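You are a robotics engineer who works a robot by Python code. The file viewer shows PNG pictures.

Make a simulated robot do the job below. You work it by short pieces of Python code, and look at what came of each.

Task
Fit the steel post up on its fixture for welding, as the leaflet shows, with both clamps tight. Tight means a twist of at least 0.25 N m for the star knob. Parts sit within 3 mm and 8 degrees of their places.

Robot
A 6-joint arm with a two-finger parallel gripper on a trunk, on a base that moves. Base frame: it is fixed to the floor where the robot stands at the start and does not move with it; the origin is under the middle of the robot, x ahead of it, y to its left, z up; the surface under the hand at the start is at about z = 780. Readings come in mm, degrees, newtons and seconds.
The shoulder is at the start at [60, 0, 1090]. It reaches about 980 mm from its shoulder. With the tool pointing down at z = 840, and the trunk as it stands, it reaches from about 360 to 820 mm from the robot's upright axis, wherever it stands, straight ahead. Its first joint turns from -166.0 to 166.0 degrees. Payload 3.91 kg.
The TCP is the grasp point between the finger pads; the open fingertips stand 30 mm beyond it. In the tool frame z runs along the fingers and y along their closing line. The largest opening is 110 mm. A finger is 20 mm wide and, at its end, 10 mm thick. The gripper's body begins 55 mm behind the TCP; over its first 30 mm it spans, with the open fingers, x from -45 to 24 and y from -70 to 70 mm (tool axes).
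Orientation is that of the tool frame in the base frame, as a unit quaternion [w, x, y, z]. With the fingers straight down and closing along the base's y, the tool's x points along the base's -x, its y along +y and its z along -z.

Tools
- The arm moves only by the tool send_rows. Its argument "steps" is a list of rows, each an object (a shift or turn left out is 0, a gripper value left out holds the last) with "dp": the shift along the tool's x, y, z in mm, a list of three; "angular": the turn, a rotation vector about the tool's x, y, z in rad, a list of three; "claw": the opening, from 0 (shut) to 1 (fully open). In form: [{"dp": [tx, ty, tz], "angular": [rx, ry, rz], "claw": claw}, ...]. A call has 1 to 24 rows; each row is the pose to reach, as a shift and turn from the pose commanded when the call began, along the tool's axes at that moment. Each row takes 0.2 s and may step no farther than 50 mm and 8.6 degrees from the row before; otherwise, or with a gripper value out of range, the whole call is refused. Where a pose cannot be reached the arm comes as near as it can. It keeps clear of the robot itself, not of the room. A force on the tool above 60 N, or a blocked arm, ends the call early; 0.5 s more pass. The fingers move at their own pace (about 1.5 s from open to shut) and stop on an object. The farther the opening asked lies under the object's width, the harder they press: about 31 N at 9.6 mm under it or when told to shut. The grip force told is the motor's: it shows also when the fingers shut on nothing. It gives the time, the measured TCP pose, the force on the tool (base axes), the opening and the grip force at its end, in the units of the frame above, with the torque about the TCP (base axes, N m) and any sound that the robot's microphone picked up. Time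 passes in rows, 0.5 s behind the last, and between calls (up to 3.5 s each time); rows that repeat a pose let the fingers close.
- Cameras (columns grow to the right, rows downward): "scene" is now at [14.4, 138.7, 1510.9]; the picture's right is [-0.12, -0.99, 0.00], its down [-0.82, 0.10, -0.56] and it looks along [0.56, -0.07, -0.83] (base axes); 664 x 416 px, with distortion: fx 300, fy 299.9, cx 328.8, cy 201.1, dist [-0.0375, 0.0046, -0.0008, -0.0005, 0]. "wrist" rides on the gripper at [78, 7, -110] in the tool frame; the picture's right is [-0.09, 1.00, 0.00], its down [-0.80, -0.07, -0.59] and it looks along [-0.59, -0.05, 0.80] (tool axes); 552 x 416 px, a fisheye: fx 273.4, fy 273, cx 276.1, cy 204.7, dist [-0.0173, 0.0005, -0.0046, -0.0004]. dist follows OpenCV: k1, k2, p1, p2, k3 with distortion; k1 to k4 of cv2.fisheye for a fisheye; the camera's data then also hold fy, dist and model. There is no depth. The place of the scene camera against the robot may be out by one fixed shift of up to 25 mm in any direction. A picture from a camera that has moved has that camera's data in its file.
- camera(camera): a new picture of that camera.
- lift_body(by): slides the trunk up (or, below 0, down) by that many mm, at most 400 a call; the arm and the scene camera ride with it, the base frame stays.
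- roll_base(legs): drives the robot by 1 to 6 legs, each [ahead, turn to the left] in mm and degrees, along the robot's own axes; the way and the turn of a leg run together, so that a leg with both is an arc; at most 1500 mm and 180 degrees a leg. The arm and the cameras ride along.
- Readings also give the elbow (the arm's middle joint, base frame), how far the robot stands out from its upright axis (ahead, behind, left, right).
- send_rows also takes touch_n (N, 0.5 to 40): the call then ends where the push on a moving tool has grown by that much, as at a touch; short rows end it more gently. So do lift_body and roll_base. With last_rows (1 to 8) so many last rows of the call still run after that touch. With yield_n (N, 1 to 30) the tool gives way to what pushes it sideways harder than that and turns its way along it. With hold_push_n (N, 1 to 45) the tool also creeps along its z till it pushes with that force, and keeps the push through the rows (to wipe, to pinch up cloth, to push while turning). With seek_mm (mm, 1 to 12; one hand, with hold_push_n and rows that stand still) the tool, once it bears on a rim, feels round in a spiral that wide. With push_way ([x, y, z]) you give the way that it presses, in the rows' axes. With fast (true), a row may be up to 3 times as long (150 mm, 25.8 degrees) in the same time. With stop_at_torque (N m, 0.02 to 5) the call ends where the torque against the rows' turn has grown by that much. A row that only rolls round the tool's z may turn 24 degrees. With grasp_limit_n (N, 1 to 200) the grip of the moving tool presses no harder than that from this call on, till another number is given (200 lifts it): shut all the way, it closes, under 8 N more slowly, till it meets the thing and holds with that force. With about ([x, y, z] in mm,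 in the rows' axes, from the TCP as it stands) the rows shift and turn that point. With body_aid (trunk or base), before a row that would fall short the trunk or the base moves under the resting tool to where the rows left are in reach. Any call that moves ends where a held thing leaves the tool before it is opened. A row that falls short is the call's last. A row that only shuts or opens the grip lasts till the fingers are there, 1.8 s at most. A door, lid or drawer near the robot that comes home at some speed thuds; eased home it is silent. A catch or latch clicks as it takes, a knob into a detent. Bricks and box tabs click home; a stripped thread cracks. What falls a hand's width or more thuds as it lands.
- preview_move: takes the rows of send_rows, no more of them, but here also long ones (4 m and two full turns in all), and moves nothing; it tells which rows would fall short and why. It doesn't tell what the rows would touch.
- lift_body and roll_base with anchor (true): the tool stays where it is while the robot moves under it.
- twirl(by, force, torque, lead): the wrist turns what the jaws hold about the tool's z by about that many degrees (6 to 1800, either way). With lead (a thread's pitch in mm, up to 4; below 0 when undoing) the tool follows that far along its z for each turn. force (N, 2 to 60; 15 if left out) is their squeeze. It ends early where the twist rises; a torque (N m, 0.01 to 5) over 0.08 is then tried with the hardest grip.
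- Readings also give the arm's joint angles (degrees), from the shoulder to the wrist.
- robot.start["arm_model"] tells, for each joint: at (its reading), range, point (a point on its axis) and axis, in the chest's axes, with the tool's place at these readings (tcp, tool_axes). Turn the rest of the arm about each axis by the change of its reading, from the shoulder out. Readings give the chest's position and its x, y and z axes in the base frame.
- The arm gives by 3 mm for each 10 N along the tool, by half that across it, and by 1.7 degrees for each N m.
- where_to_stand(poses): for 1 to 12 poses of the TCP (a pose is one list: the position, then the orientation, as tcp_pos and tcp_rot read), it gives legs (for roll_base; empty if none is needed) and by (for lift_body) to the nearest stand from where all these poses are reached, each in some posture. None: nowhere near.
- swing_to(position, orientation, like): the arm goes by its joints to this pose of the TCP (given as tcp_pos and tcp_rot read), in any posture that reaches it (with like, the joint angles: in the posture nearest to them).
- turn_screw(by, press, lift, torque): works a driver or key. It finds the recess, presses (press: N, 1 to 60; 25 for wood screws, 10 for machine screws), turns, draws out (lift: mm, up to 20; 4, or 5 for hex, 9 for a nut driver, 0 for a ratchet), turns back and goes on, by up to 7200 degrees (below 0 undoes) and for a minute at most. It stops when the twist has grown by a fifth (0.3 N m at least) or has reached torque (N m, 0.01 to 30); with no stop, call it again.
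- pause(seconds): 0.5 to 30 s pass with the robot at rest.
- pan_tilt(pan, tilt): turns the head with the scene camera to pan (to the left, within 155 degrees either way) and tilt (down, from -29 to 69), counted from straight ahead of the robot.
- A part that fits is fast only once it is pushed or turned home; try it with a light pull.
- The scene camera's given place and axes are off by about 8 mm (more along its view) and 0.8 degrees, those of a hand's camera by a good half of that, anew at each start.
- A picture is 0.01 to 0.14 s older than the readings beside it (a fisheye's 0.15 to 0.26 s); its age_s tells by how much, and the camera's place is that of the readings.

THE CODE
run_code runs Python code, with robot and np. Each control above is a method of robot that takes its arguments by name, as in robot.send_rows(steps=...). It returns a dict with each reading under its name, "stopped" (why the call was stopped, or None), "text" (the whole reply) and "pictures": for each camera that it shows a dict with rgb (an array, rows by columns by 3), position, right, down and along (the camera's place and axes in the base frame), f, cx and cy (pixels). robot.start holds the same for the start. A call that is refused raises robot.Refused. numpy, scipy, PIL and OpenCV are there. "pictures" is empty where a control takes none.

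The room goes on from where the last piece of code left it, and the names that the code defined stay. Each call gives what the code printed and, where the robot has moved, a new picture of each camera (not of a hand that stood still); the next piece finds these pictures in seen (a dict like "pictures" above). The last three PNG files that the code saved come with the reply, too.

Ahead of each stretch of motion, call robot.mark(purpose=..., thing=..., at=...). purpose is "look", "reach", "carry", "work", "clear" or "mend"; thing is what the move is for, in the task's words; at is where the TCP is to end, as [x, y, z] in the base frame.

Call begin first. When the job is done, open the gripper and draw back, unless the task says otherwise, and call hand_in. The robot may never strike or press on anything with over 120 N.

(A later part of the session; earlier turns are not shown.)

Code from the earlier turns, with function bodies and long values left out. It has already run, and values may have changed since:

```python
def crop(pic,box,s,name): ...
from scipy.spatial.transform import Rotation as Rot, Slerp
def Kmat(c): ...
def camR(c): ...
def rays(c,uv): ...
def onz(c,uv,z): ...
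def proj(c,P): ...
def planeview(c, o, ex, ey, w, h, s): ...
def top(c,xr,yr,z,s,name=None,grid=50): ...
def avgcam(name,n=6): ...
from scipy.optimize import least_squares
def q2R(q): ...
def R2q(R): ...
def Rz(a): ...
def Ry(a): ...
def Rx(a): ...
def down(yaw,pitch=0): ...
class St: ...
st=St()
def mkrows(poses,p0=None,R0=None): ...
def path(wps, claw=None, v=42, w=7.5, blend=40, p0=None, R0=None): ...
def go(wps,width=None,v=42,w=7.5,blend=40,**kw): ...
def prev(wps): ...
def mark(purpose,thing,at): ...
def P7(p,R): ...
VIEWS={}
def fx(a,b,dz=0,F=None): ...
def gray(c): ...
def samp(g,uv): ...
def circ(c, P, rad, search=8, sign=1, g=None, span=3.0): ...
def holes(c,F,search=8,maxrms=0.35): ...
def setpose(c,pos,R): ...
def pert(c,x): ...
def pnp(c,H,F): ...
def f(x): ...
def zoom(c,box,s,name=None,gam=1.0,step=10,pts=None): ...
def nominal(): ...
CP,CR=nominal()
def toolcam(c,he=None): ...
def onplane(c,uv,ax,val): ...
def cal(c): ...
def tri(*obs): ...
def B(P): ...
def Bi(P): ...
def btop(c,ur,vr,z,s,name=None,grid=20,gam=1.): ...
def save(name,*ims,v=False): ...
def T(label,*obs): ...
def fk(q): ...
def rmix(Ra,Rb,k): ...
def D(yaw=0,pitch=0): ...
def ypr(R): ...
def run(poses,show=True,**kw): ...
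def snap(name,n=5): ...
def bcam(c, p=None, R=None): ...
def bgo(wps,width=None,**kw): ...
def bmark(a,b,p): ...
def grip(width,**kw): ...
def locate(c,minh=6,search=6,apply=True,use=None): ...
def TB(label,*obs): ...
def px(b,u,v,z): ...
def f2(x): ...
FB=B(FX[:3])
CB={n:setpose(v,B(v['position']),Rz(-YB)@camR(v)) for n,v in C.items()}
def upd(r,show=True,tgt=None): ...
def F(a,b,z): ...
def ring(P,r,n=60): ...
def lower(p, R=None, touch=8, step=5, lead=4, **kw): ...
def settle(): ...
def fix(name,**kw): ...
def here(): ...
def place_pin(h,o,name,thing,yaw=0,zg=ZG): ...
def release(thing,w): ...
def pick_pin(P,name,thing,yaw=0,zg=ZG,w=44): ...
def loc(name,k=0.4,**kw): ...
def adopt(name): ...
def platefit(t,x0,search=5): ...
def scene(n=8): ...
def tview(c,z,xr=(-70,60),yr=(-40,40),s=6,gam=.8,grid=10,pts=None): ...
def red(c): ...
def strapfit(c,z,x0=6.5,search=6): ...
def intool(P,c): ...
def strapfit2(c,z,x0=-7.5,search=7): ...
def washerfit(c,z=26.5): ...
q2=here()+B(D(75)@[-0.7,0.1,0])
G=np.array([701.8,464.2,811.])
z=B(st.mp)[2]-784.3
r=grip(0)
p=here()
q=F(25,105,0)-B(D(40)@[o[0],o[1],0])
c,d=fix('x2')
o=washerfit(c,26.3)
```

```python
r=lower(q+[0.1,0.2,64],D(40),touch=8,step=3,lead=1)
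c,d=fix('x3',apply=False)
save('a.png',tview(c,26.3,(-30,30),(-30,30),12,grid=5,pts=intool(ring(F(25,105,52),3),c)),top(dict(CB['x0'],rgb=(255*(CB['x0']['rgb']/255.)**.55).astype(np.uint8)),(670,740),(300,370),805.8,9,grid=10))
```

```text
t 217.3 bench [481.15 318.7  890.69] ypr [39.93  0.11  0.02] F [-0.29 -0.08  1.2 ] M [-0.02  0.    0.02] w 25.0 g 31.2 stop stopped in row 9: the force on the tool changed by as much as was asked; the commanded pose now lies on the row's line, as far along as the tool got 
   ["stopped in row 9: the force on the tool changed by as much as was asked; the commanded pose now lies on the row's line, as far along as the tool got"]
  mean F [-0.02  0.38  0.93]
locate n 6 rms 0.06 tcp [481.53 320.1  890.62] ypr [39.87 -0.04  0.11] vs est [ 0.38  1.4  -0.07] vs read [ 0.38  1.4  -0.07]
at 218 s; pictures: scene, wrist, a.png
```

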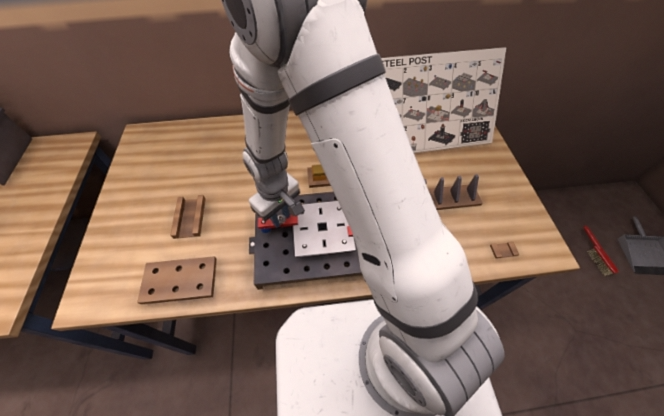

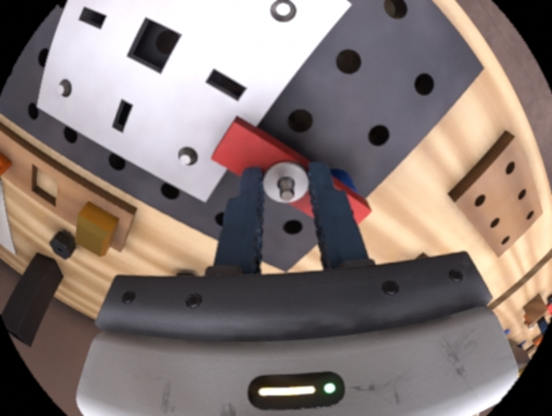

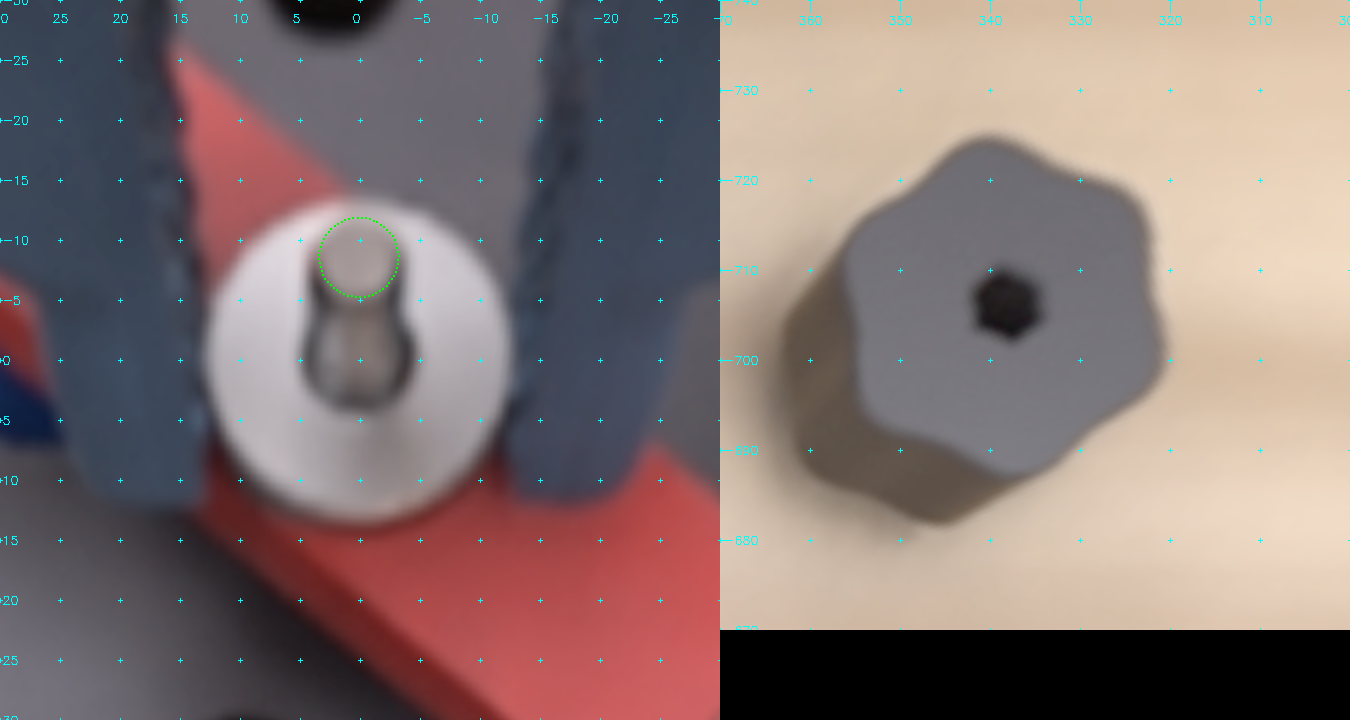

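```python
A_=[];b_=[]
for n,v in VIEWS.items():
    if len(v.get('H',[]))>=6 and n not in('i0','i0b'):
        raw=v['position']-camR(v)@CR.T@CP
        A_.append(np.c_[np.eye(3),v['vR'][:,:2],np.cross([0,0,1],v['vp']-Bi(FB))]); b_.append(v['vp']-raw)
A_=np.vstack(A_);b_=np.concatenate(b_); x=np.linalg.lstsq(A_,b_,rcond=None)[0]; print(x[:5],np.degrees(x[5]),np.std(A_@x-b_),np.sqrt(np.diag(np.linalg.inv(A_.T@A_)))*np.std(A_@x-b_))
adopt('x3')
release('washer',50)
p=here(); G=np.array([705.3,336,818.])
bmark('reach','star knob',G)
bgo([([p[0],p[1],915],None),([p[0]+30,p[1]+2,930],None),([680,334,915],D(6)),(G+[0,0,62],None),(G+[0,0,35],None)],blend=30)
c,d=fix('k0',apply=False)
z=B(st.mp)[2]-805.8; print(z)
save('a.png',tview(c,z,(-30,40),(-30,30),12,grid=5,gam=.55))
```

```text
[-2.08  1.73 -0.71 -0.74 -0.34] 0.06323134649230905 0.6786753195821994 [0.2  0.22 0.12 0.22 0.23 0.  ]
t 218.6 bench [481.34 319.89 890.39] ypr [39.93  0.11  0.02] F [-0.51 -0.04  0.8 ] M [ 0.03 -0.01  0.05] w 50.0 g 0.0 stop None 
   ['mean force: [0.22, -0.22, 0.54]']
t 221.2 bench [704.82 334.85 853.49] ypr [ 5.8  -0.12 -0.1 ] F [ 0.01 -0.41 -0.4 ] M [-0.02 -0.01 -0.01] w 50.0 g 0.0 stop None err [-0.48 -1.15  0.49]
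  mean F [ 0.29  0.16 -0.18]
no fix IndexError
47.49282508920578
at 222 s; pictures: scene, wrist, a.png
```

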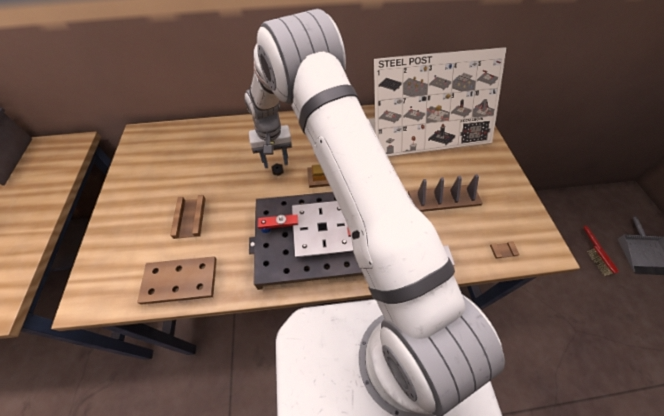

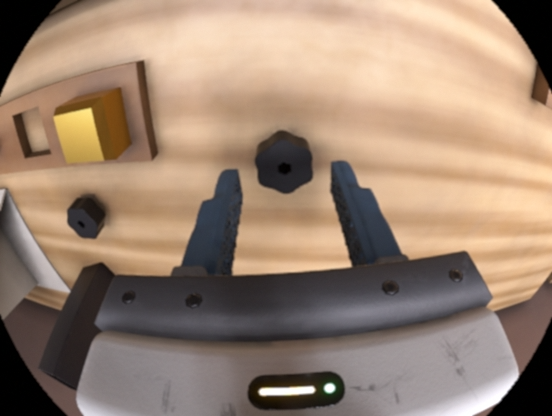

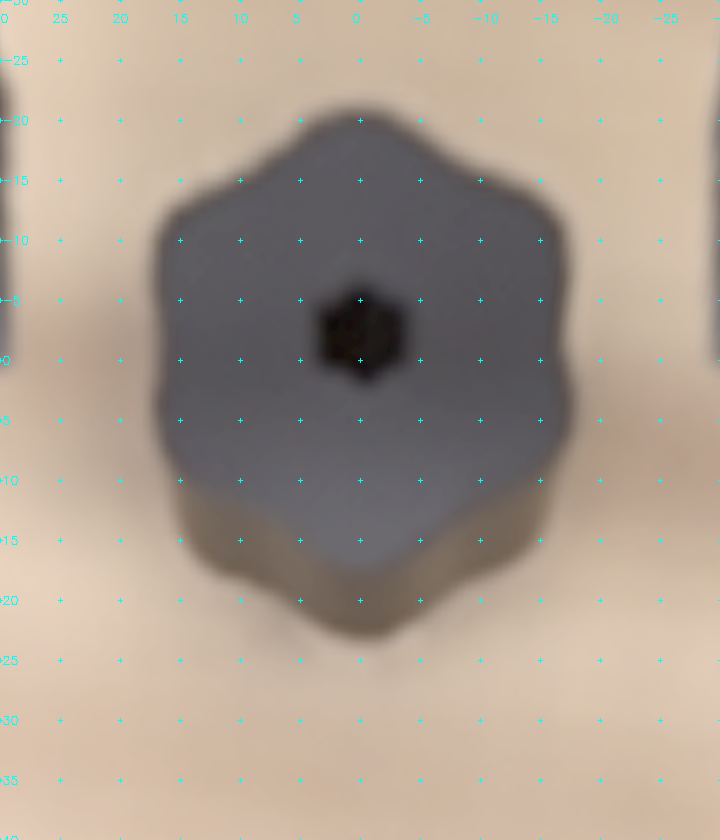

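```python
q=st.p+st.R@np.array([-2.7,-0.2,35.5])
run(path([(q+[0,0,22],D(6)),(q,None)],None,14))
r=grip(0); assert 31<r['width']<37
c,d=loc('k1',apply=False); zk=B(st.mp)[2]-805.8
def knobfit(c,z):
    t=toolcam(c); a=circ(t,[0,0,z],3.8,5,span=2); print('knob',a); return a[0]
o=knobfit(c,zk)
p=here(); q=F(25,105,0)-B(D(6)@[o[0],o[1],0])
bmark('carry','star knob',q+[0,0,88])
bgo([(p+[0,0,55],None),([650,332,930],None),(q+[25,2,124],D(6)),(q+[0,0,98],D(6))],blend=30)
c,d=fix('k2'); o=knobfit(c,zk)
print(intool(F(25,105,52),c),q)
save('a.png',tview(VIEWS['k1'],zk,(-30,40),(-30,30),12,grid=5,gam=.55),tview(c,zk,(-30,40),(-30,30),12,grid=5,gam=.55))
```

```text
t 223.1 bench [708.45 335.23 815.89] ypr [5.69 0.   0.  ] F [-0.24 -0.27  0.3 ] M [0.01 0.   0.04] w 50.0 g 0.1 stop None err [ 0.57 -0.49 -1.76]
t 224.2 bench [708.4  335.42 816.39] ypr [5.69 0.   0.  ] F [0.28 0.49 1.1 ] M [-0.02 -0.01  0.  ] w 38.8 g 31.0 stop None 
   ['mean force: [0.11, 0.0, 0.5]']
Traceback (most recent call last):
  File "code57", line 4, in <module>
    r=grip(0); assert 31<r['width']<37
                      ^^^^^^^^^^^^^^^^
AssertionError
at 224 s; pictures: scene, wrist
```

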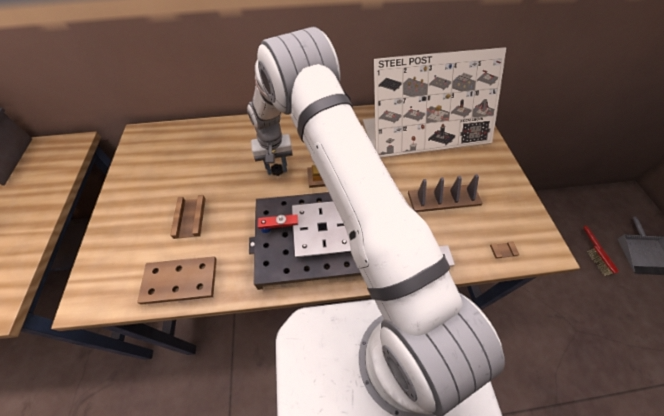

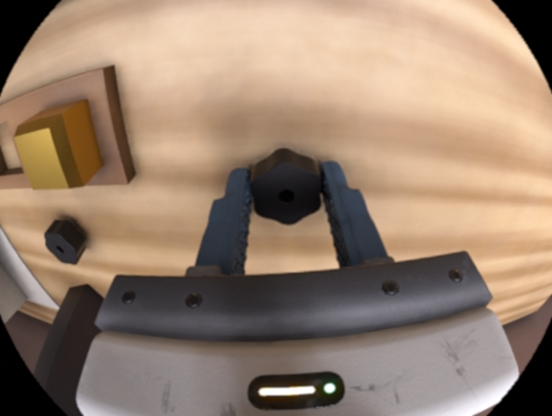

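```python
c,d=loc('k1',apply=False); zk=B(st.mp)[2]-805.8
def knobfit(c,z):
    t=toolcam(c); g=gray(c); a=circ(t,[0,0,z],3.8,5,g=g*3,span=2); print('knob',a); return a[0]
o=knobfit(c,zk)
save('a.png',tview(c,zk,(-30,40),(-30,30),12,grid=5,gam=.55),zoom(c,(35,205,100,275),12,gam=.55))
```

```text
no fix IndexError
knob (array([ 2.38,  0.16, 10.59]), np.float64(3.871139086683915), np.float64(0.1374544644281126))
at 224 s; pictures: a.png
```

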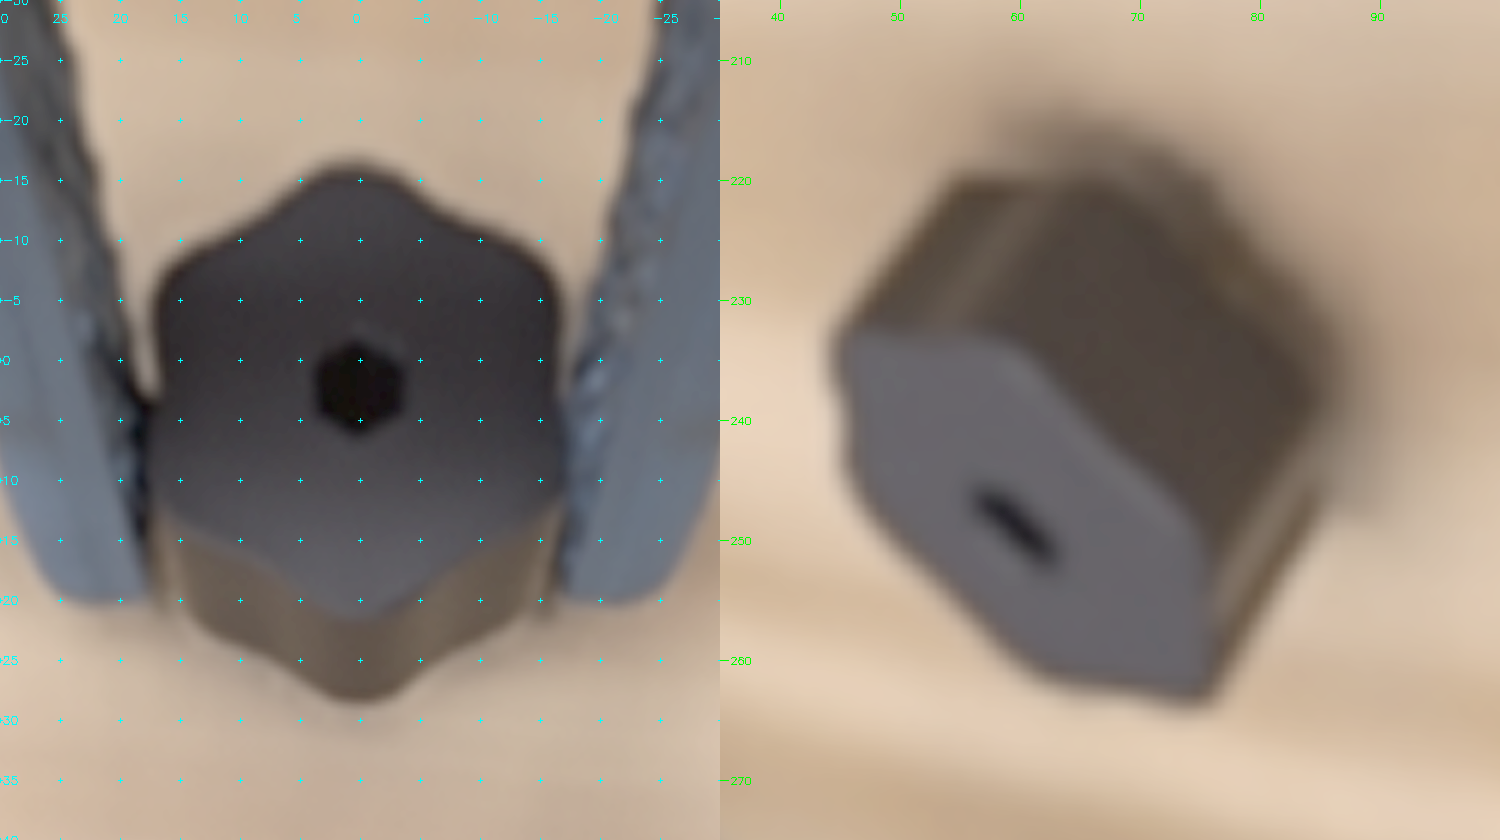

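```python
def multi(P,rad,names,sign=1,search=6,gain=3,maxrms=.35):
    obs=[]
    for n in names:
        cc=CB[n]; uv=proj(cc,P)[0]
        if not(5<uv[0]<547 and 5<uv[1]<270): continue
        a=circ(cc,P,rad,search,sign=sign,g=gray(cc)*gain,span=2.5)
        if a and a[2]<maxrms and abs(a[1]-rad)<1: obs.append((cc,proj(cc,a[0])[0])); print(n,a[0],cc['position'].round())
    X,e=tri(*obs); print(X,e); return X
good=['W3','W0','W2']+[n for n,v in VIEWS.items() if len(v.get('H',[]))>=5 and n in CB]
KL=multi(np.array([705,334,805.]),3.8,good); KR=multi(np.array([757.2,152.4,805.]),3.8,good)
```

```text
W3 [705.41 333.52 805.  ] [ 379.  207. 1111.]
W2 [705.14 333.05 805.  ] [ 479.   40. 1096.]
s2 [706.1 334.  805. ] [ 480.  247. 1020.]
s4 [705.93 333.69 805.  ] [480. 248. 984.]
[705.88 333.78 804.88] 0.32729101197386967
W0 [760.21 151.08 805.  ] [ 374. -194. 1199.]
W2 [758.01 152.74 805.  ] [ 479.   40. 1096.]
t2 [757.12 150.9  805.  ] [ 430.   24. 1020.]
t3 [757.53 151.05 805.  ] [431.  23. 995.]
t4 [757.56 151.09 805.  ] [431.  24. 996.]
t5 [757.19 150.91 805.  ] [430.  23. 984.]
w2 [758.21 151.33 805.  ] [ 409.   35. 1019.]
w3 [757.37 151.02 805.  ] [ 411.   34. 1008.]
w4 [757.16 151.03 805.  ] [411.  34. 993.]
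x2 [758.81 153.79 805.  ] [ 419.  271. 1015.]
x3 [757.89 153.66 805.  ] [419. 270. 993.]
[761.3  152.61 802.8 ] 0.7590197244788328
at 224 s; pictures: none, as the robot has not moved
```

```python
zk=14; o=knobfit(VIEWS['k1'],zk)
p=here(); q=F(25,105,0)-B(D(6)@[o[0],o[1],0])
bmark('carry','star knob',q+[0,0,88])
bgo([(p+[0,0,55],None),([650,332,930],None),(q+[25,2,124],D(6)),(q+[0,0,98],D(6))],blend=30)
c,d=fix('k2'); o=knobfit(c,zk)
print(intool(F(25,105,52),c),q)
r=lower(q+[0,0,80],D(6),touch=6,step=2.5,lead=1)
c,d=fix('k3'); print(intool(F(25,105,52),c))
save('a.png',tview(VIEWS['k2'],zk,(-30,40),(-30,30),12,grid=5,gam=.55),tview(c,zk,(-30,40),(-30,30),12,grid=5,gam=.55))
```

```text
knob (array([ 0.03,  0.11, 14.  ]), np.float64(3.987548886601695), np.float64(0.14122236115506623))
t 226.8 bench [483.49 319.24 920.89] ypr [ 6.27 -0.01 -0.11] F [-0.17 -0.15  0.  ] M [-0.02  0.01  0.  ] w 38.8 g 30.2 stop None err [ 1.67 -1.39 -1.07]
  mean F [-0.15  0.3  -0.63]
locate n 7 rms 0.11 tcp [482.65 320.11 921.66] ypr [ 6.3   0.12 -0.05] vs est [ 0.33 -0.1   0.02] vs read [-1.01  0.72  0.57]
knob (array([-0.33,  0.12, 14.  ]), np.float64(4.254305139874632), np.float64(0.1727851548899526))
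[ 0.7   0.76 45.7 ] [481.82 320.63 823.96]
t 229.5 bench [481.31 321.86 907.79] ypr [ 5.69 -0.01 -0.11] F [-0.37  0.21  0.4 ] M [0.01 0.01 0.05] w 38.8 g 31.2 stop stopped in row 8: the force on the tool changed by as much as was asked; the commanded pose now lies on the row's line, as far along as the tool got 
   ["stopped in row 8: the force on the tool changed by as much as was asked; the commanded pose now lies on the row's line, as far along as the tool got"]
  mean F [0.67 0.66 1.01]
locate n 5 rms 0.08 tcp [481.37 320.81 907.85] ypr [ 5.8   0.04 -0.06] vs est [ 0.06 -1.05  0.06] vs read [ 0.03 -0.95  0.06]
[-0.42 -0.08 31.89]
at 230 s; pictures: scene, wrist, a.png
```

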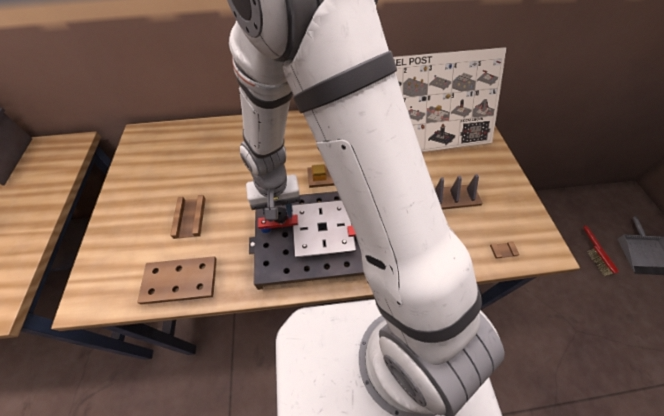

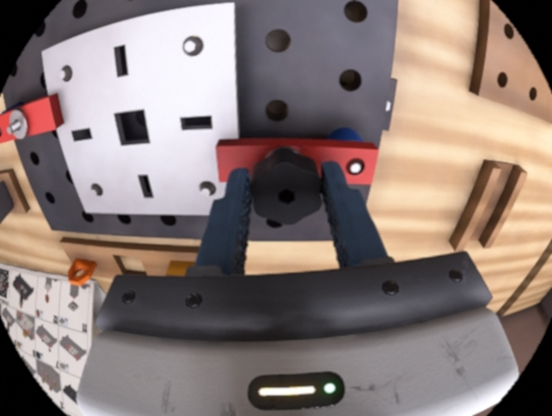

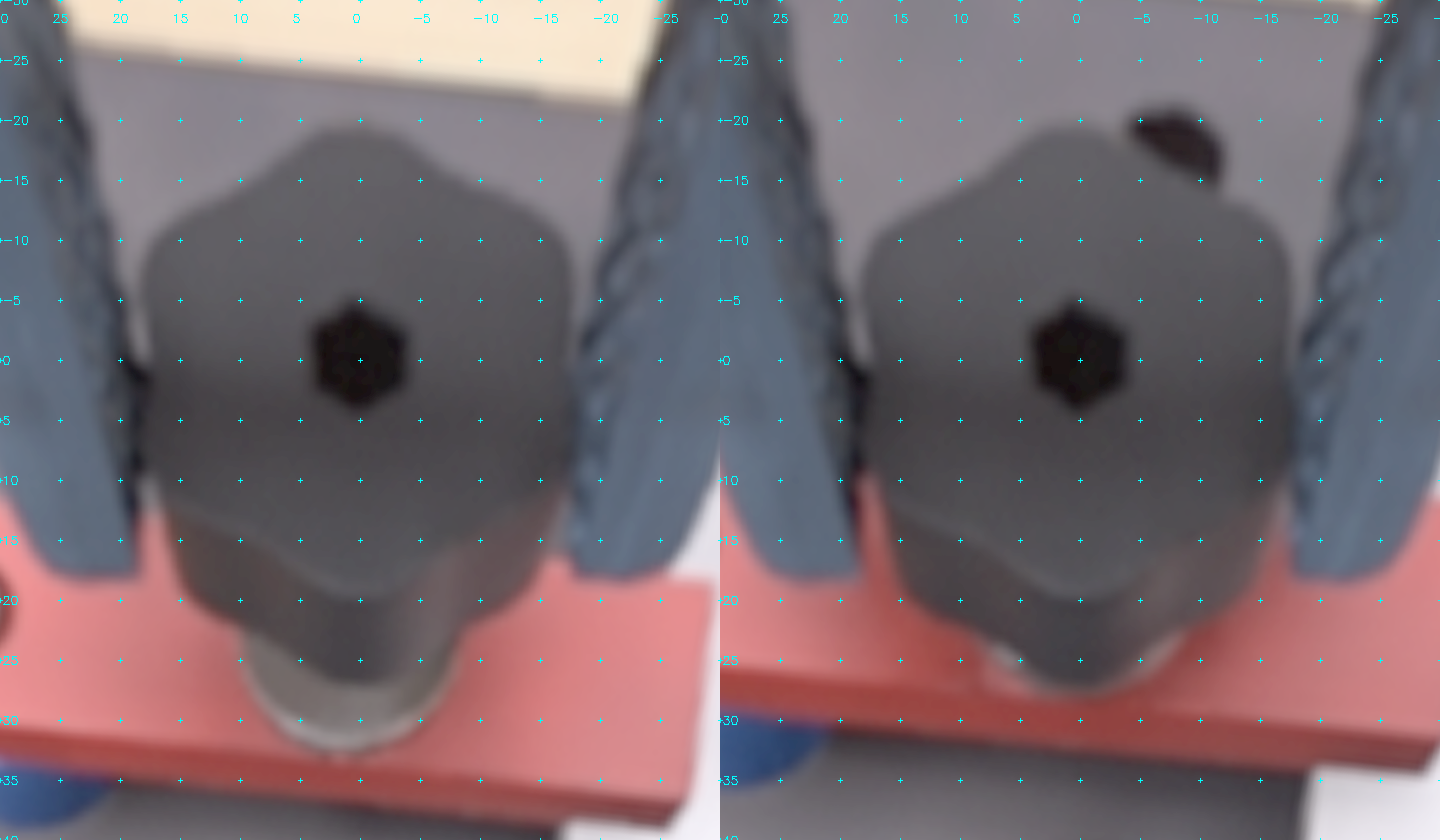

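```python
bmark('work','star knob',q+[0,0,78])
r=upd(robot.twirl(by=1800,force=20,torque=0.38,lead=1.25)); print(r['text'])
c,d=fix('k4',apply=False)
```

```text
t 299.4 bench [482.68 320.68 901.99] ypr [48.44 -0.41 -0.24] F [ 0.05 -0.19  0.5 ] M [-0.01  0.02 -0.03] w 59.5 g 0.0 stop the twist at the wrist rose to the torque asked for 
   ['mean force: [0.02, 0.35, 0.48]', 'fingers rolled: 1395.0', 'strokes: 12', 'stopped: the twist at the wrist rose to the torque asked for']
time_s: 299.4
tcp_pos: [552.0, 179.0, 903.0]
tcp_rot: [0.004, -0.284, 0.959, -0.001]
force: [0.0, -0.2, 0.5]
mean force: [0.02, 0.35, 0.48]
moment: [-0.01, 0.02, -0.03]
width: 59.5
grasp_force: 0.0
joint angles: [-30.5, 34.9, 0.0, 125.1, -0.4, 19.5, -17.4]
elbow: [395.0, 139.2, 1444.1]
trunk travel left (down, up): [-561.0, 49.0]
robot x, y, heading: [85.0, 87.5, -15.4]
stands out: [482.0, 260.0, 270.0, 263.0]
chest position: [84.5, 84.1, 1134.4]
chest axes: [[0.9643, -0.2648, -0.0001], [0.2648, 0.9643, 0.0], [0.0001, 0.0, 1.0]]
head pan, tilt: [-7.1, 55.6]
fingers rolled: 1395.0
strokes: 12
stopped: the twist at the wrist rose to the torque asked for
  mean F [-0.25 -0.25  0.01]
locate n 6 rms 0.08 tcp [482.21 320.7  901.7 ] ypr [48.54 -0.34 -0.09] vs est [-0.47  0.02 -0.3 ] vs read [-0.47  0.02 -0.3 ]
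at 300 s; pictures: scene, wrist
```

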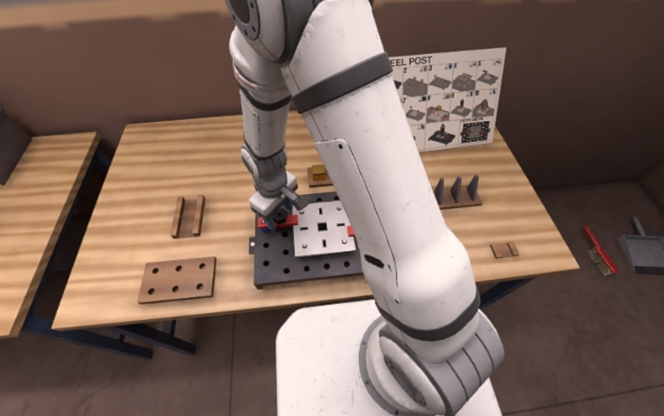

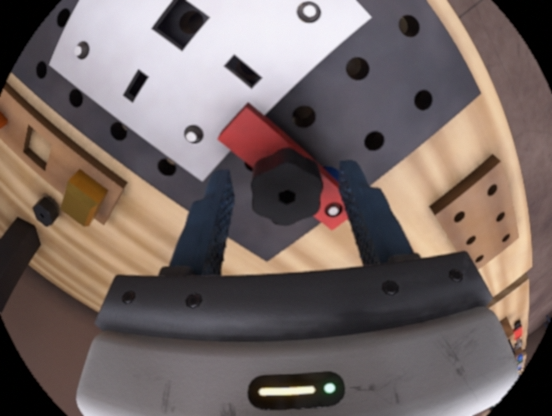

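```python
def knobtop(n,S,z0=889):
    cc=CB[n]; a=circ(cc,[S[0],S[1],z0],4,4,g=gray(cc)*3,span=2); r=rays(cc,proj(cc,a[0]))[0]; o=cc['position']
    k=np.dot(S[:2]-o[:2],r[:2])/np.dot(r[:2],r[:2]); print(n,'knob top',o+k*r-[S[0],S[1],0],a[1:])
for n in ('k3','k4'): knobtop(n,F(25,105,0))
save('a.png',tview(c,14,(-30,40),(-30,30),12,grid=5,gam=.55),top(dict(CB['k0'],rgb=(255*(CB['k0']['rgb']/255.)**.55).astype(np.uint8)),(725,795),(115,185),804,9,grid=10))
```

```text
k3 knob top [ -0.02   0.2  893.75] (np.float64(4.394378108295408), np.float64(0.1887698264035144))
k4 knob top [  0.01  -0.01 889.17] (np.float64(4.246299744625824), np.float64(0.1495429624299341))
at 300 s; pictures: a.png
```

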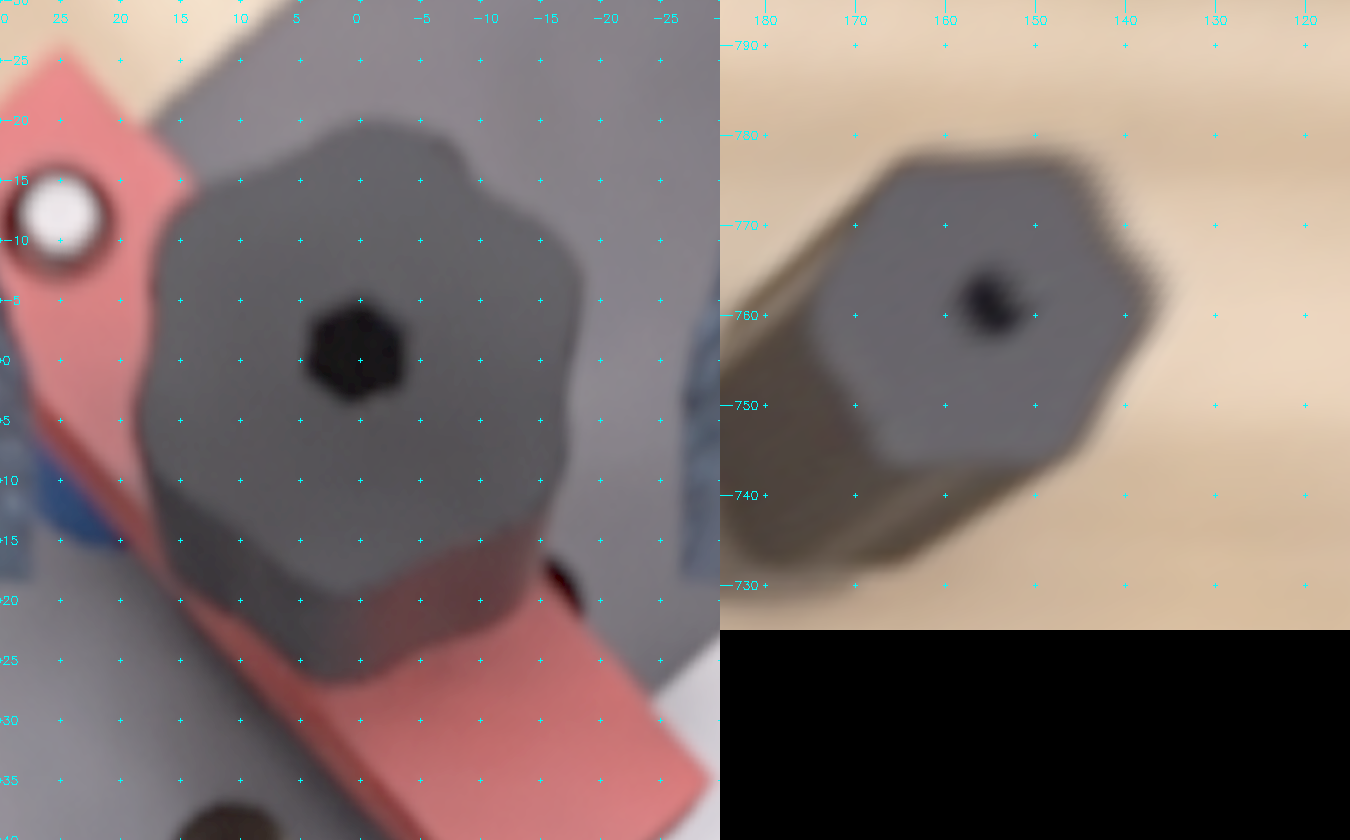

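```python
adopt('k4')
p=here(); G=np.array([759.5,153,818.])
bmark('reach','star knob',G)
bgo([([p[0],p[1],932],None),([p[0]+30,p[1]-15,945],None),([730,170,915],D(27)),(G+[0,0,62],None),(G+[0,0,35],None)],54,blend=30)
c,d=fix('m0',apply=False)
z=B(st.mp)[2]-803.5; o=knobfit(c,z)
save('a.png',tview(c,z,(-30,40),(-30,30),12,grid=5,gam=.55))
```

```text
t 302.8 bench [760.03 152.67 853.79] ypr [26.69 -0.08 -0.35] F [ 0.58  0.16 -0.5 ] M [ 0.01 -0.03  0.02] w 53.6 g 0.0 stop None err [ 0.53 -0.33  0.79]
  mean F [-0.34 -0.17 -0.22]
no fix IndexError
knob (array([-0.73, -1.24, 50.29]), np.float64(4.105441835865463), np.float64(0.12119485724096545))
at 303 s; pictures: scene, wrist, a.png
```

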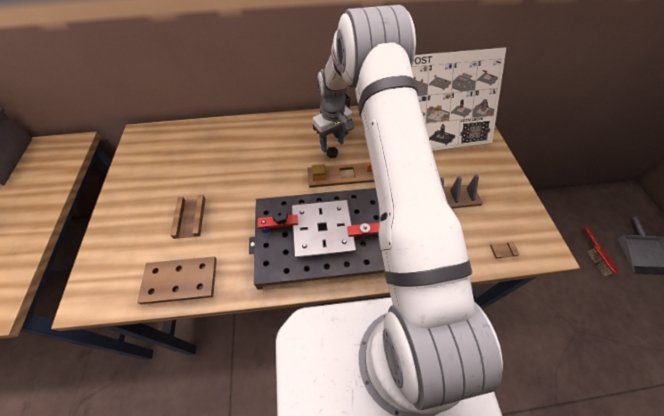

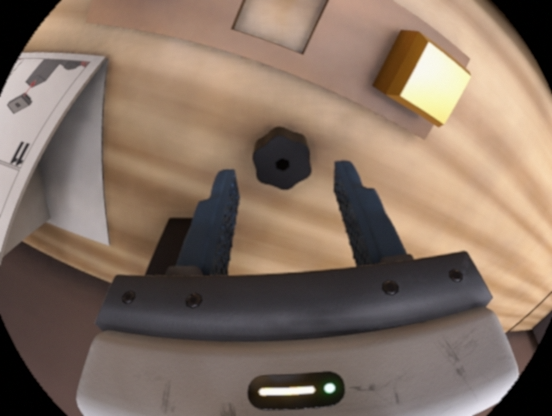

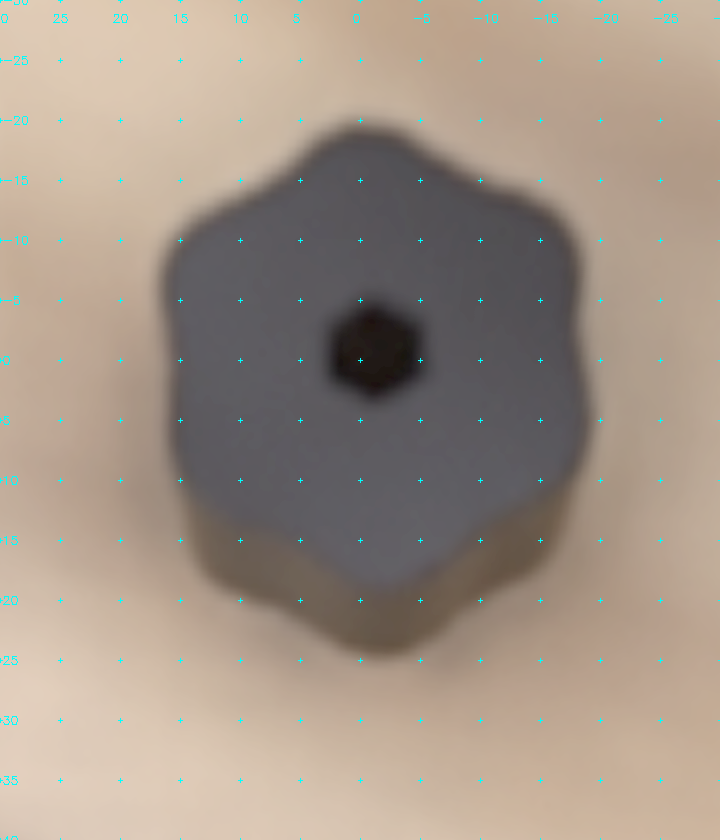

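```python
q=st.p+st.R@np.array([-1.0,-1.3,36.3])
run(path([(q+[0,0,22],D(27)),(q,None)],None,14))
r=grip(0); assert 37<r['width']<41
c,d=loc('m1',apply=False); o=knobfit(c,14); assert abs(o[0])<2.5
p=here(); q=F(-25,-105,0)-B(D(27)@[o[0],o[1],0])
bmark('carry','star knob',q+[0,0,84])
bgo([(p+[0,0,65],None),([710,147,932],None),(q+[25,2,124],D(27)),(q+[0,0,98],D(27))],blend=30)
c,d=fix('m2'); o=knobfit(c,14)
print(intool(F(-25,-105,52),c),q)
r=lower(q+[0,0,80],D(27),touch=6,step=2.5,lead=1)
c,d=fix('m3'); print(intool(F(-25,-105,52),c))
knobtop('m3',F(-25,-105,0),894)
save('a.png',tview(VIEWS['m1'],zk,(-30,40),(-30,30),12,grid=5,gam=.55),tview(c,zk,(-30,40),(-30,30),12,grid=5,gam=.55))
```

```text
t 304.7 bench [760.9  152.91 819.19] ypr [26.69 -0.08 -0.35] F [0.32 0.71 0.6 ] M [0.02 0.03 0.01] w 53.6 g 0.1 stop None err [-0.28  0.77  2.25]
t 305.5 bench [760.74 152.35 818.79] ypr [26.69 -0.34 -0.03] F [-0.59 -0.48  0.9 ] M [-0.04 -0.    0.01] w 38.5 g 31.1 stop None 
   ['mean force: [-0.07, 0.22, 0.23]']
no fix IndexError
knob (array([-0.32,  0.28, 14.  ]), np.float64(4.161317681125606), np.float64(0.2013003519876593))
t 306.9 bench [665.68 139.68 935.79] ypr [26.7  -0.56 -0.17] F [-1.46  0.01  1.4 ] M [ 0.01 -0.02 -0.03] w 0.0 g 21.0 stop stopped in row 6: the held thing left the tool; the commanded pose is now the measured one 
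   ['stopped in row 6: the held thing left the tool; the commanded pose is now the measured one']
  mean F [ 0.03 -0.1  -0.46]
locate n 5 rms 0.02 tcp [664.96 139.35 937.12] ypr [26.74 -0.71 -0.12] vs est [-0.72 -0.33  1.33] vs read [-1.04 -0.31  1.73]
knob None
Traceback (most recent call last):
  File "code64", line 9, in <module>
    c,d=fix('m2'); o=knobfit(c,14)
                     ~~~~~~~^^^^^^
  File "code58", line 4, in knobfit
    t=toolcam(c); g=gray(c); a=circ(t,[0,0,z],3.8,5,g=g*3,span=2); print('knob',a); return a[0]
                                                                                           ~^^^
TypeError: 'NoneType' object is not subscriptable
at 308 s; pictures: scene, wrist
```

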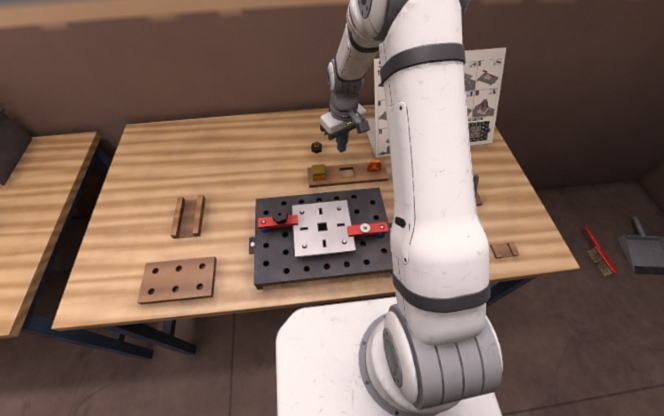

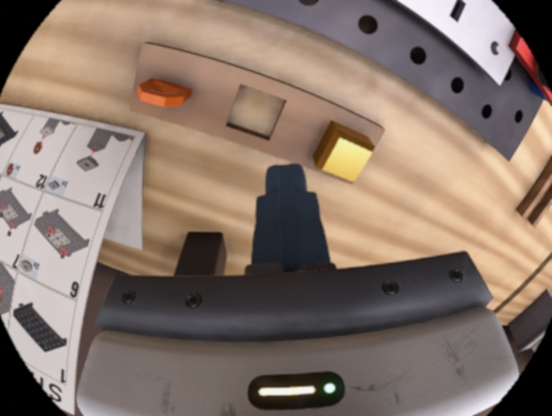

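```python
print(st.r['text'])
S=scene(12)
save('a.png',zoom(S,(296,130,340,170),20,gam=.55),tview(VIEWS['m1'],14,(-30,40),(-30,30),12,grid=5,gam=.55))
print(onz(S,[(316.3,147.5)],792))
```

```text
time_s: 307.5
tcp_pos: [680.5, -44.3, 936.4]
tcp_rot: [0.005, -0.098, 0.995, -0.001]
force: [0.6, -0.8, 0.1]
mean force: [0.0, -0.1, -0.46]
moment: [-0.01, 0.01, -0.02]
width: 0.0
grasp_force: 21.6
joint angles: [-3.4, 41.1, 0.0, 101.3, 0.1, 37.1, -23.3]
elbow: [428.7, 10.8, 1412.5]
trunk travel left (down, up): [-561.0, 49.0]
robot x, y, heading: [84.9, 87.5, -15.4]
stands out: [656.0, 260.0, 263.0, 263.0]
chest position: [84.6, 83.2, 1136.8]
chest axes: [[0.9643, -0.2648, -0.0002], [0.2648, 0.9643, 0.0], [0.0002, 0.0, 1.0]]
head pan, tilt: [-7.1, 55.6]
scene 20 [ 0.66 -0.94 -0.37  0.05 -0.1   0.03] 0.10456815177311748
[[790.82 202.18 792.  ]]
at 308 s; pictures: a.png
```

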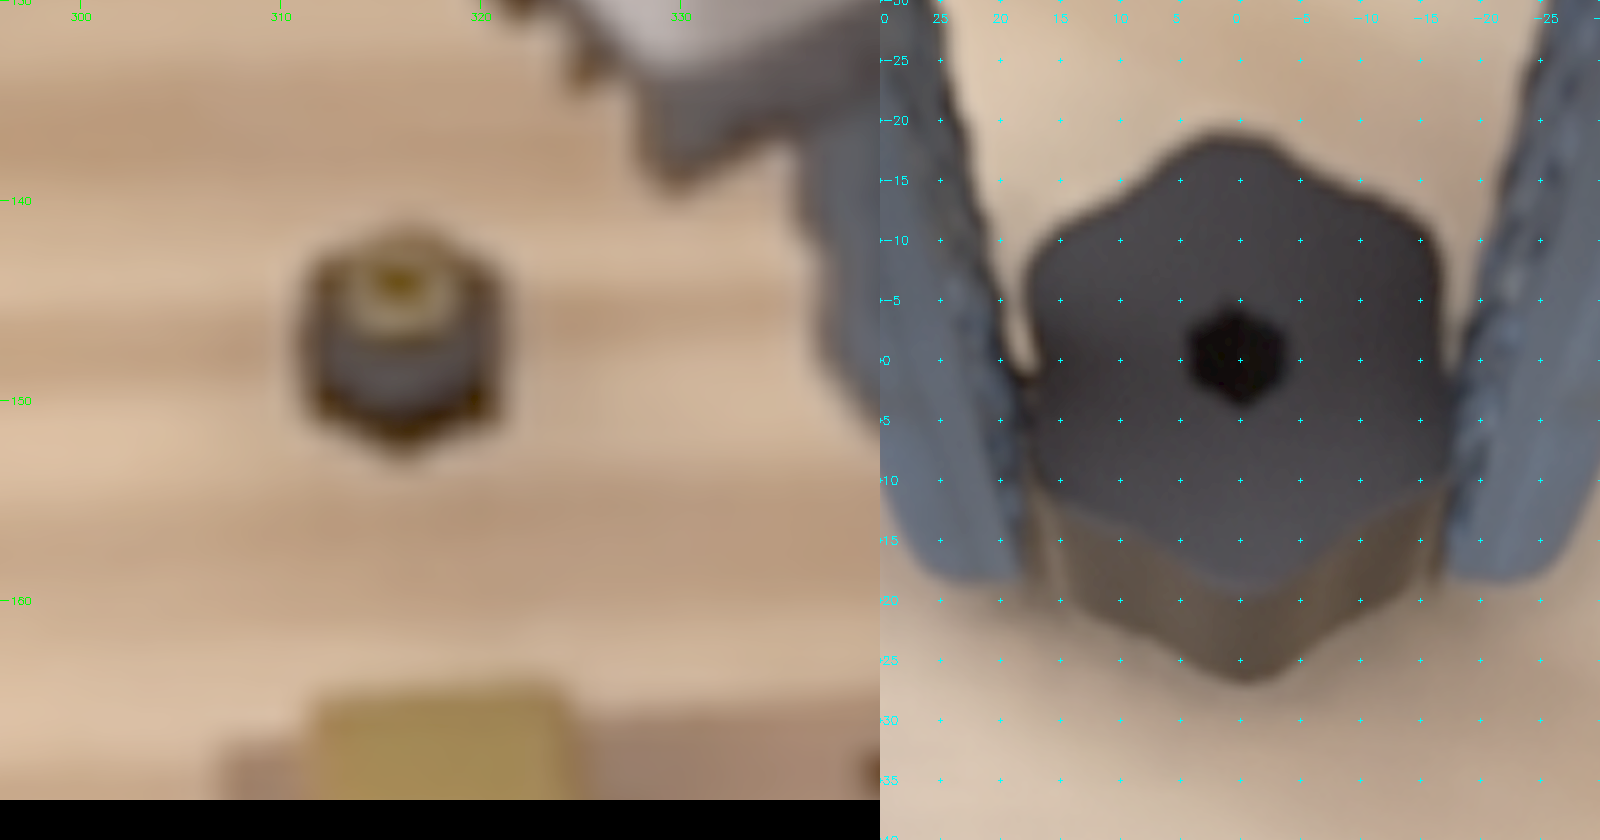

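```python
print(onz(S,[(316.0,144.0)],804.5), onz(S,[(316.1,146.7)],795))
K=np.array([790,203,787.5])
def at(K,R,o): return np.array(K,float)-B(R@np.array(o,float))
R1=D(-80,45); R2=D(-65,-45); R3=D(-65,45); K2=np.array([735,385,799.5])
seq=[(at(K,R1,[5.4,0,25.4]),R1),(at(K2,R2,[5.4,0,25.4]),R2),(at(K2,R3,[0,0,21]),R3)]
def ik(pb,R,q0=None):
    ch=np.array(st.r['chest position']); A=np.array(st.r['chest axes']).T
    q0=np.array(st.r['joint angles'] if q0 is None else q0,float)
    def f(q):
        p,Q=fk(q); return np.r_[ch+A@p-Bi(pb),300*Rot.from_matrix((A@Q).T@R).as_rotvec(),(q-q0)*1e-3]
    s=least_squares(f,q0); return s.x,np.abs(s.fun[:6]).max()
def joints(poses):
    q=None;Q=[]
    for p,R,_ in poses: q,e=ik(B(p),R,q); Q.append(np.r_[q,e])
    Q=np.array(Q); print('min',Q.min(0),'\nmax',Q.max(0),'\nstep',np.abs(np.diff(Q,axis=0)).max(0),'\nend',Q[-1]); return Q
for yaw in (-65,-90,-120):
    R4=D(yaw,-45); print(yaw)
    Q=joints(path([(Bi(p),R) for p,R in seq+[(at(F(-25,-105,62),R4,[0,0,21]),R4)]]))
```

```text
[[794.86 202.4  804.5 ]] [[791.68 202.68 795.  ]]
-65
min [-37.33  40.74  -0.    53.9  -53.99  22.21 -18.74   0.  ] 
max [ 19.91  78.44   0.   126.71  46.73  69.8  131.62   0.  ] 
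step [ 6.59  6.62  0.   11.52 19.31  9.55 23.41  0.  ] 
end [ 19.91  43.09  -0.   126.65  39.15  52.62   9.14   0.  ]
-90
min [-36.69  38.64  -0.    54.85 -53.96  13.44 -18.79   0.  ] 
max [ 26.02  77.57   0.   136.07  69.69  68.16 135.43   0.  ] 
step [ 7.85  6.69  0.   11.72 34.87  9.46 37.58  0.  ] 
end [ 26.02  41.1   -0.   136.07  61.62  46.3    3.52   0.  ]
-120
min [ -36.92   37.1    -0.     54.39 -101.25  -45.84  -18.77    0.  ] 
max [ 29.38  77.99   0.   148.72  45.82  68.96 212.69   0.  ] 
step [ 8.84  6.17  0.   11.07 62.33  9.58 62.49  0.  ] 
end [ 29.38  40.38   0.   148.72 -80.31 -45.84 167.24   0.  ]
at 308 s; pictures: none, as the robot has not moved
```

```python
K=np.array([793,202.5,787.5]); G=at(K,R1,[5.4,0,25.4]); print(G)
bmark('mend','star knob',G)
bgo([(G+[-10,8,85],R1),(G+[0,0,32],R1)],58,blend=30)
c,d=fix('f0',apply=False)
def gam(c,g=.55): return dict(c,rgb=(255*(c['rgb']/255.)**g).astype(np.uint8))
b=bcam(c,st.mp,st.R)
save('a.png',top(gam(b),(755,830),(165,245),795.5,10,grid=10),top(gam(b),(755,830),(165,245),804,10,grid=10)); print(b['position'])
```

```text
[790.54 216.43 809.28]
t 311.8 bench [790.1  215.44 841.89] ypr [-79.96 -45.04  -0.3 ] F [ 0.45 -0.5  -1.1 ] M [-0.01 -0.04 -0.02] w 58.1 g 0.0 stop None err [-0.44 -0.98  0.61]
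  mean F [-0.08  0.11  0.25]
no fix IndexError
[769.75 342.53 856.99]
at 312 s; pictures: scene, wrist, a.png
```

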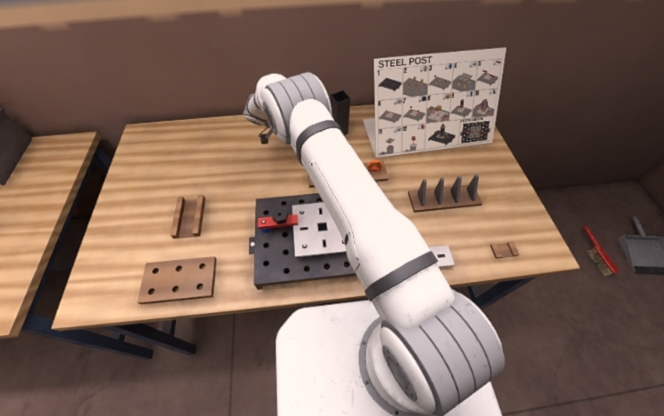

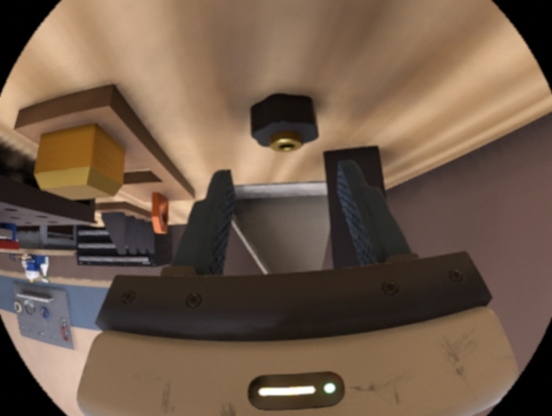

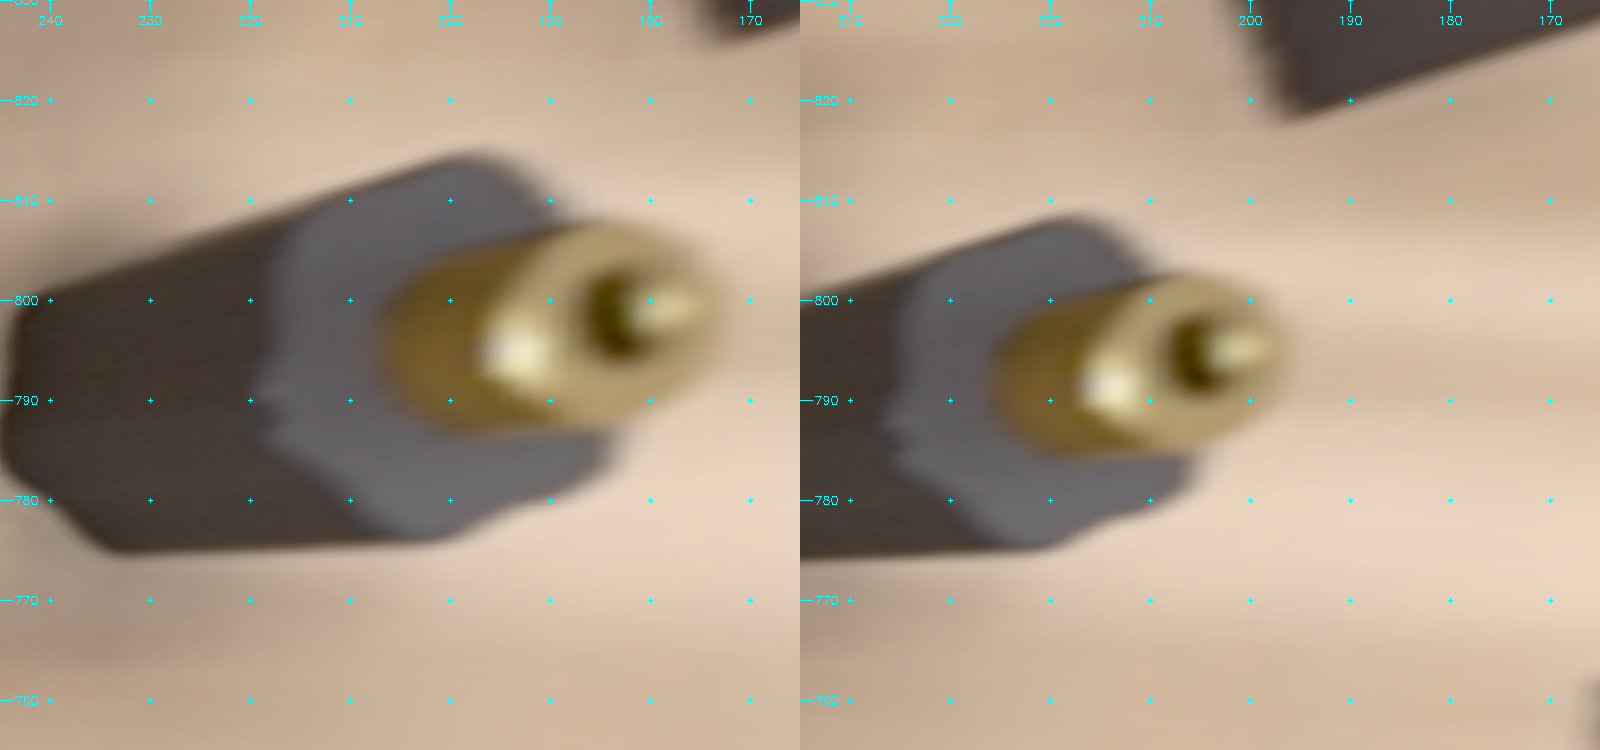

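```python
st.p=st.mp.copy()
K=np.array([795.3,199.5,787.3]); G=at(K,R1,[5.4,0,25.4])
r=lower(G,R1,touch=4,step=5,lead=5)
c,d=fix('f1',apply=False)
def knobmodel(Kc,Rk,ph=0,hub=6,rh=9):
    # star centre Kc, Rk columns: two radial axes and the axis toward the top face
    t=np.linspace(0,2*np.pi,90,endpoint=False); r=18.5+1.5*np.cos(6*(t-np.radians(ph)))
    s=np.c_[r*np.cos(t),r*np.sin(t),0*t]
    P=np.r_[s+[0,0,8],s-[0,0,8],ring([0,0,-8],rh,30),ring([0,0,-8-hub],rh,40),ring([0,0,-8-hub],4,20),ring([0,0,8],4,20)]
    return np.array(Kc)+P@np.array(Rk).T
b=bcam(c,st.mp,st.R)
save('a.png',zoom(c,(225,120,350,230),8,gam=.5,pts=proj(b,knobmodel(K,np.diag([1,-1,-1]),6))))
```

```text
t 314.2 bench [792.5  215.38 810.49] ypr [-79.79 -44.97  -0.29] F [-0.01 -0.73  1.  ] M [ 0.03 -0.02  0.01] w 58.1 g 0.0 stop None err [-0.34  1.95  1.41]
  mean F [-0.06 -0.02  0.02]
no fix IndexError
at 315 s; pictures: scene, wrist, a.png
```

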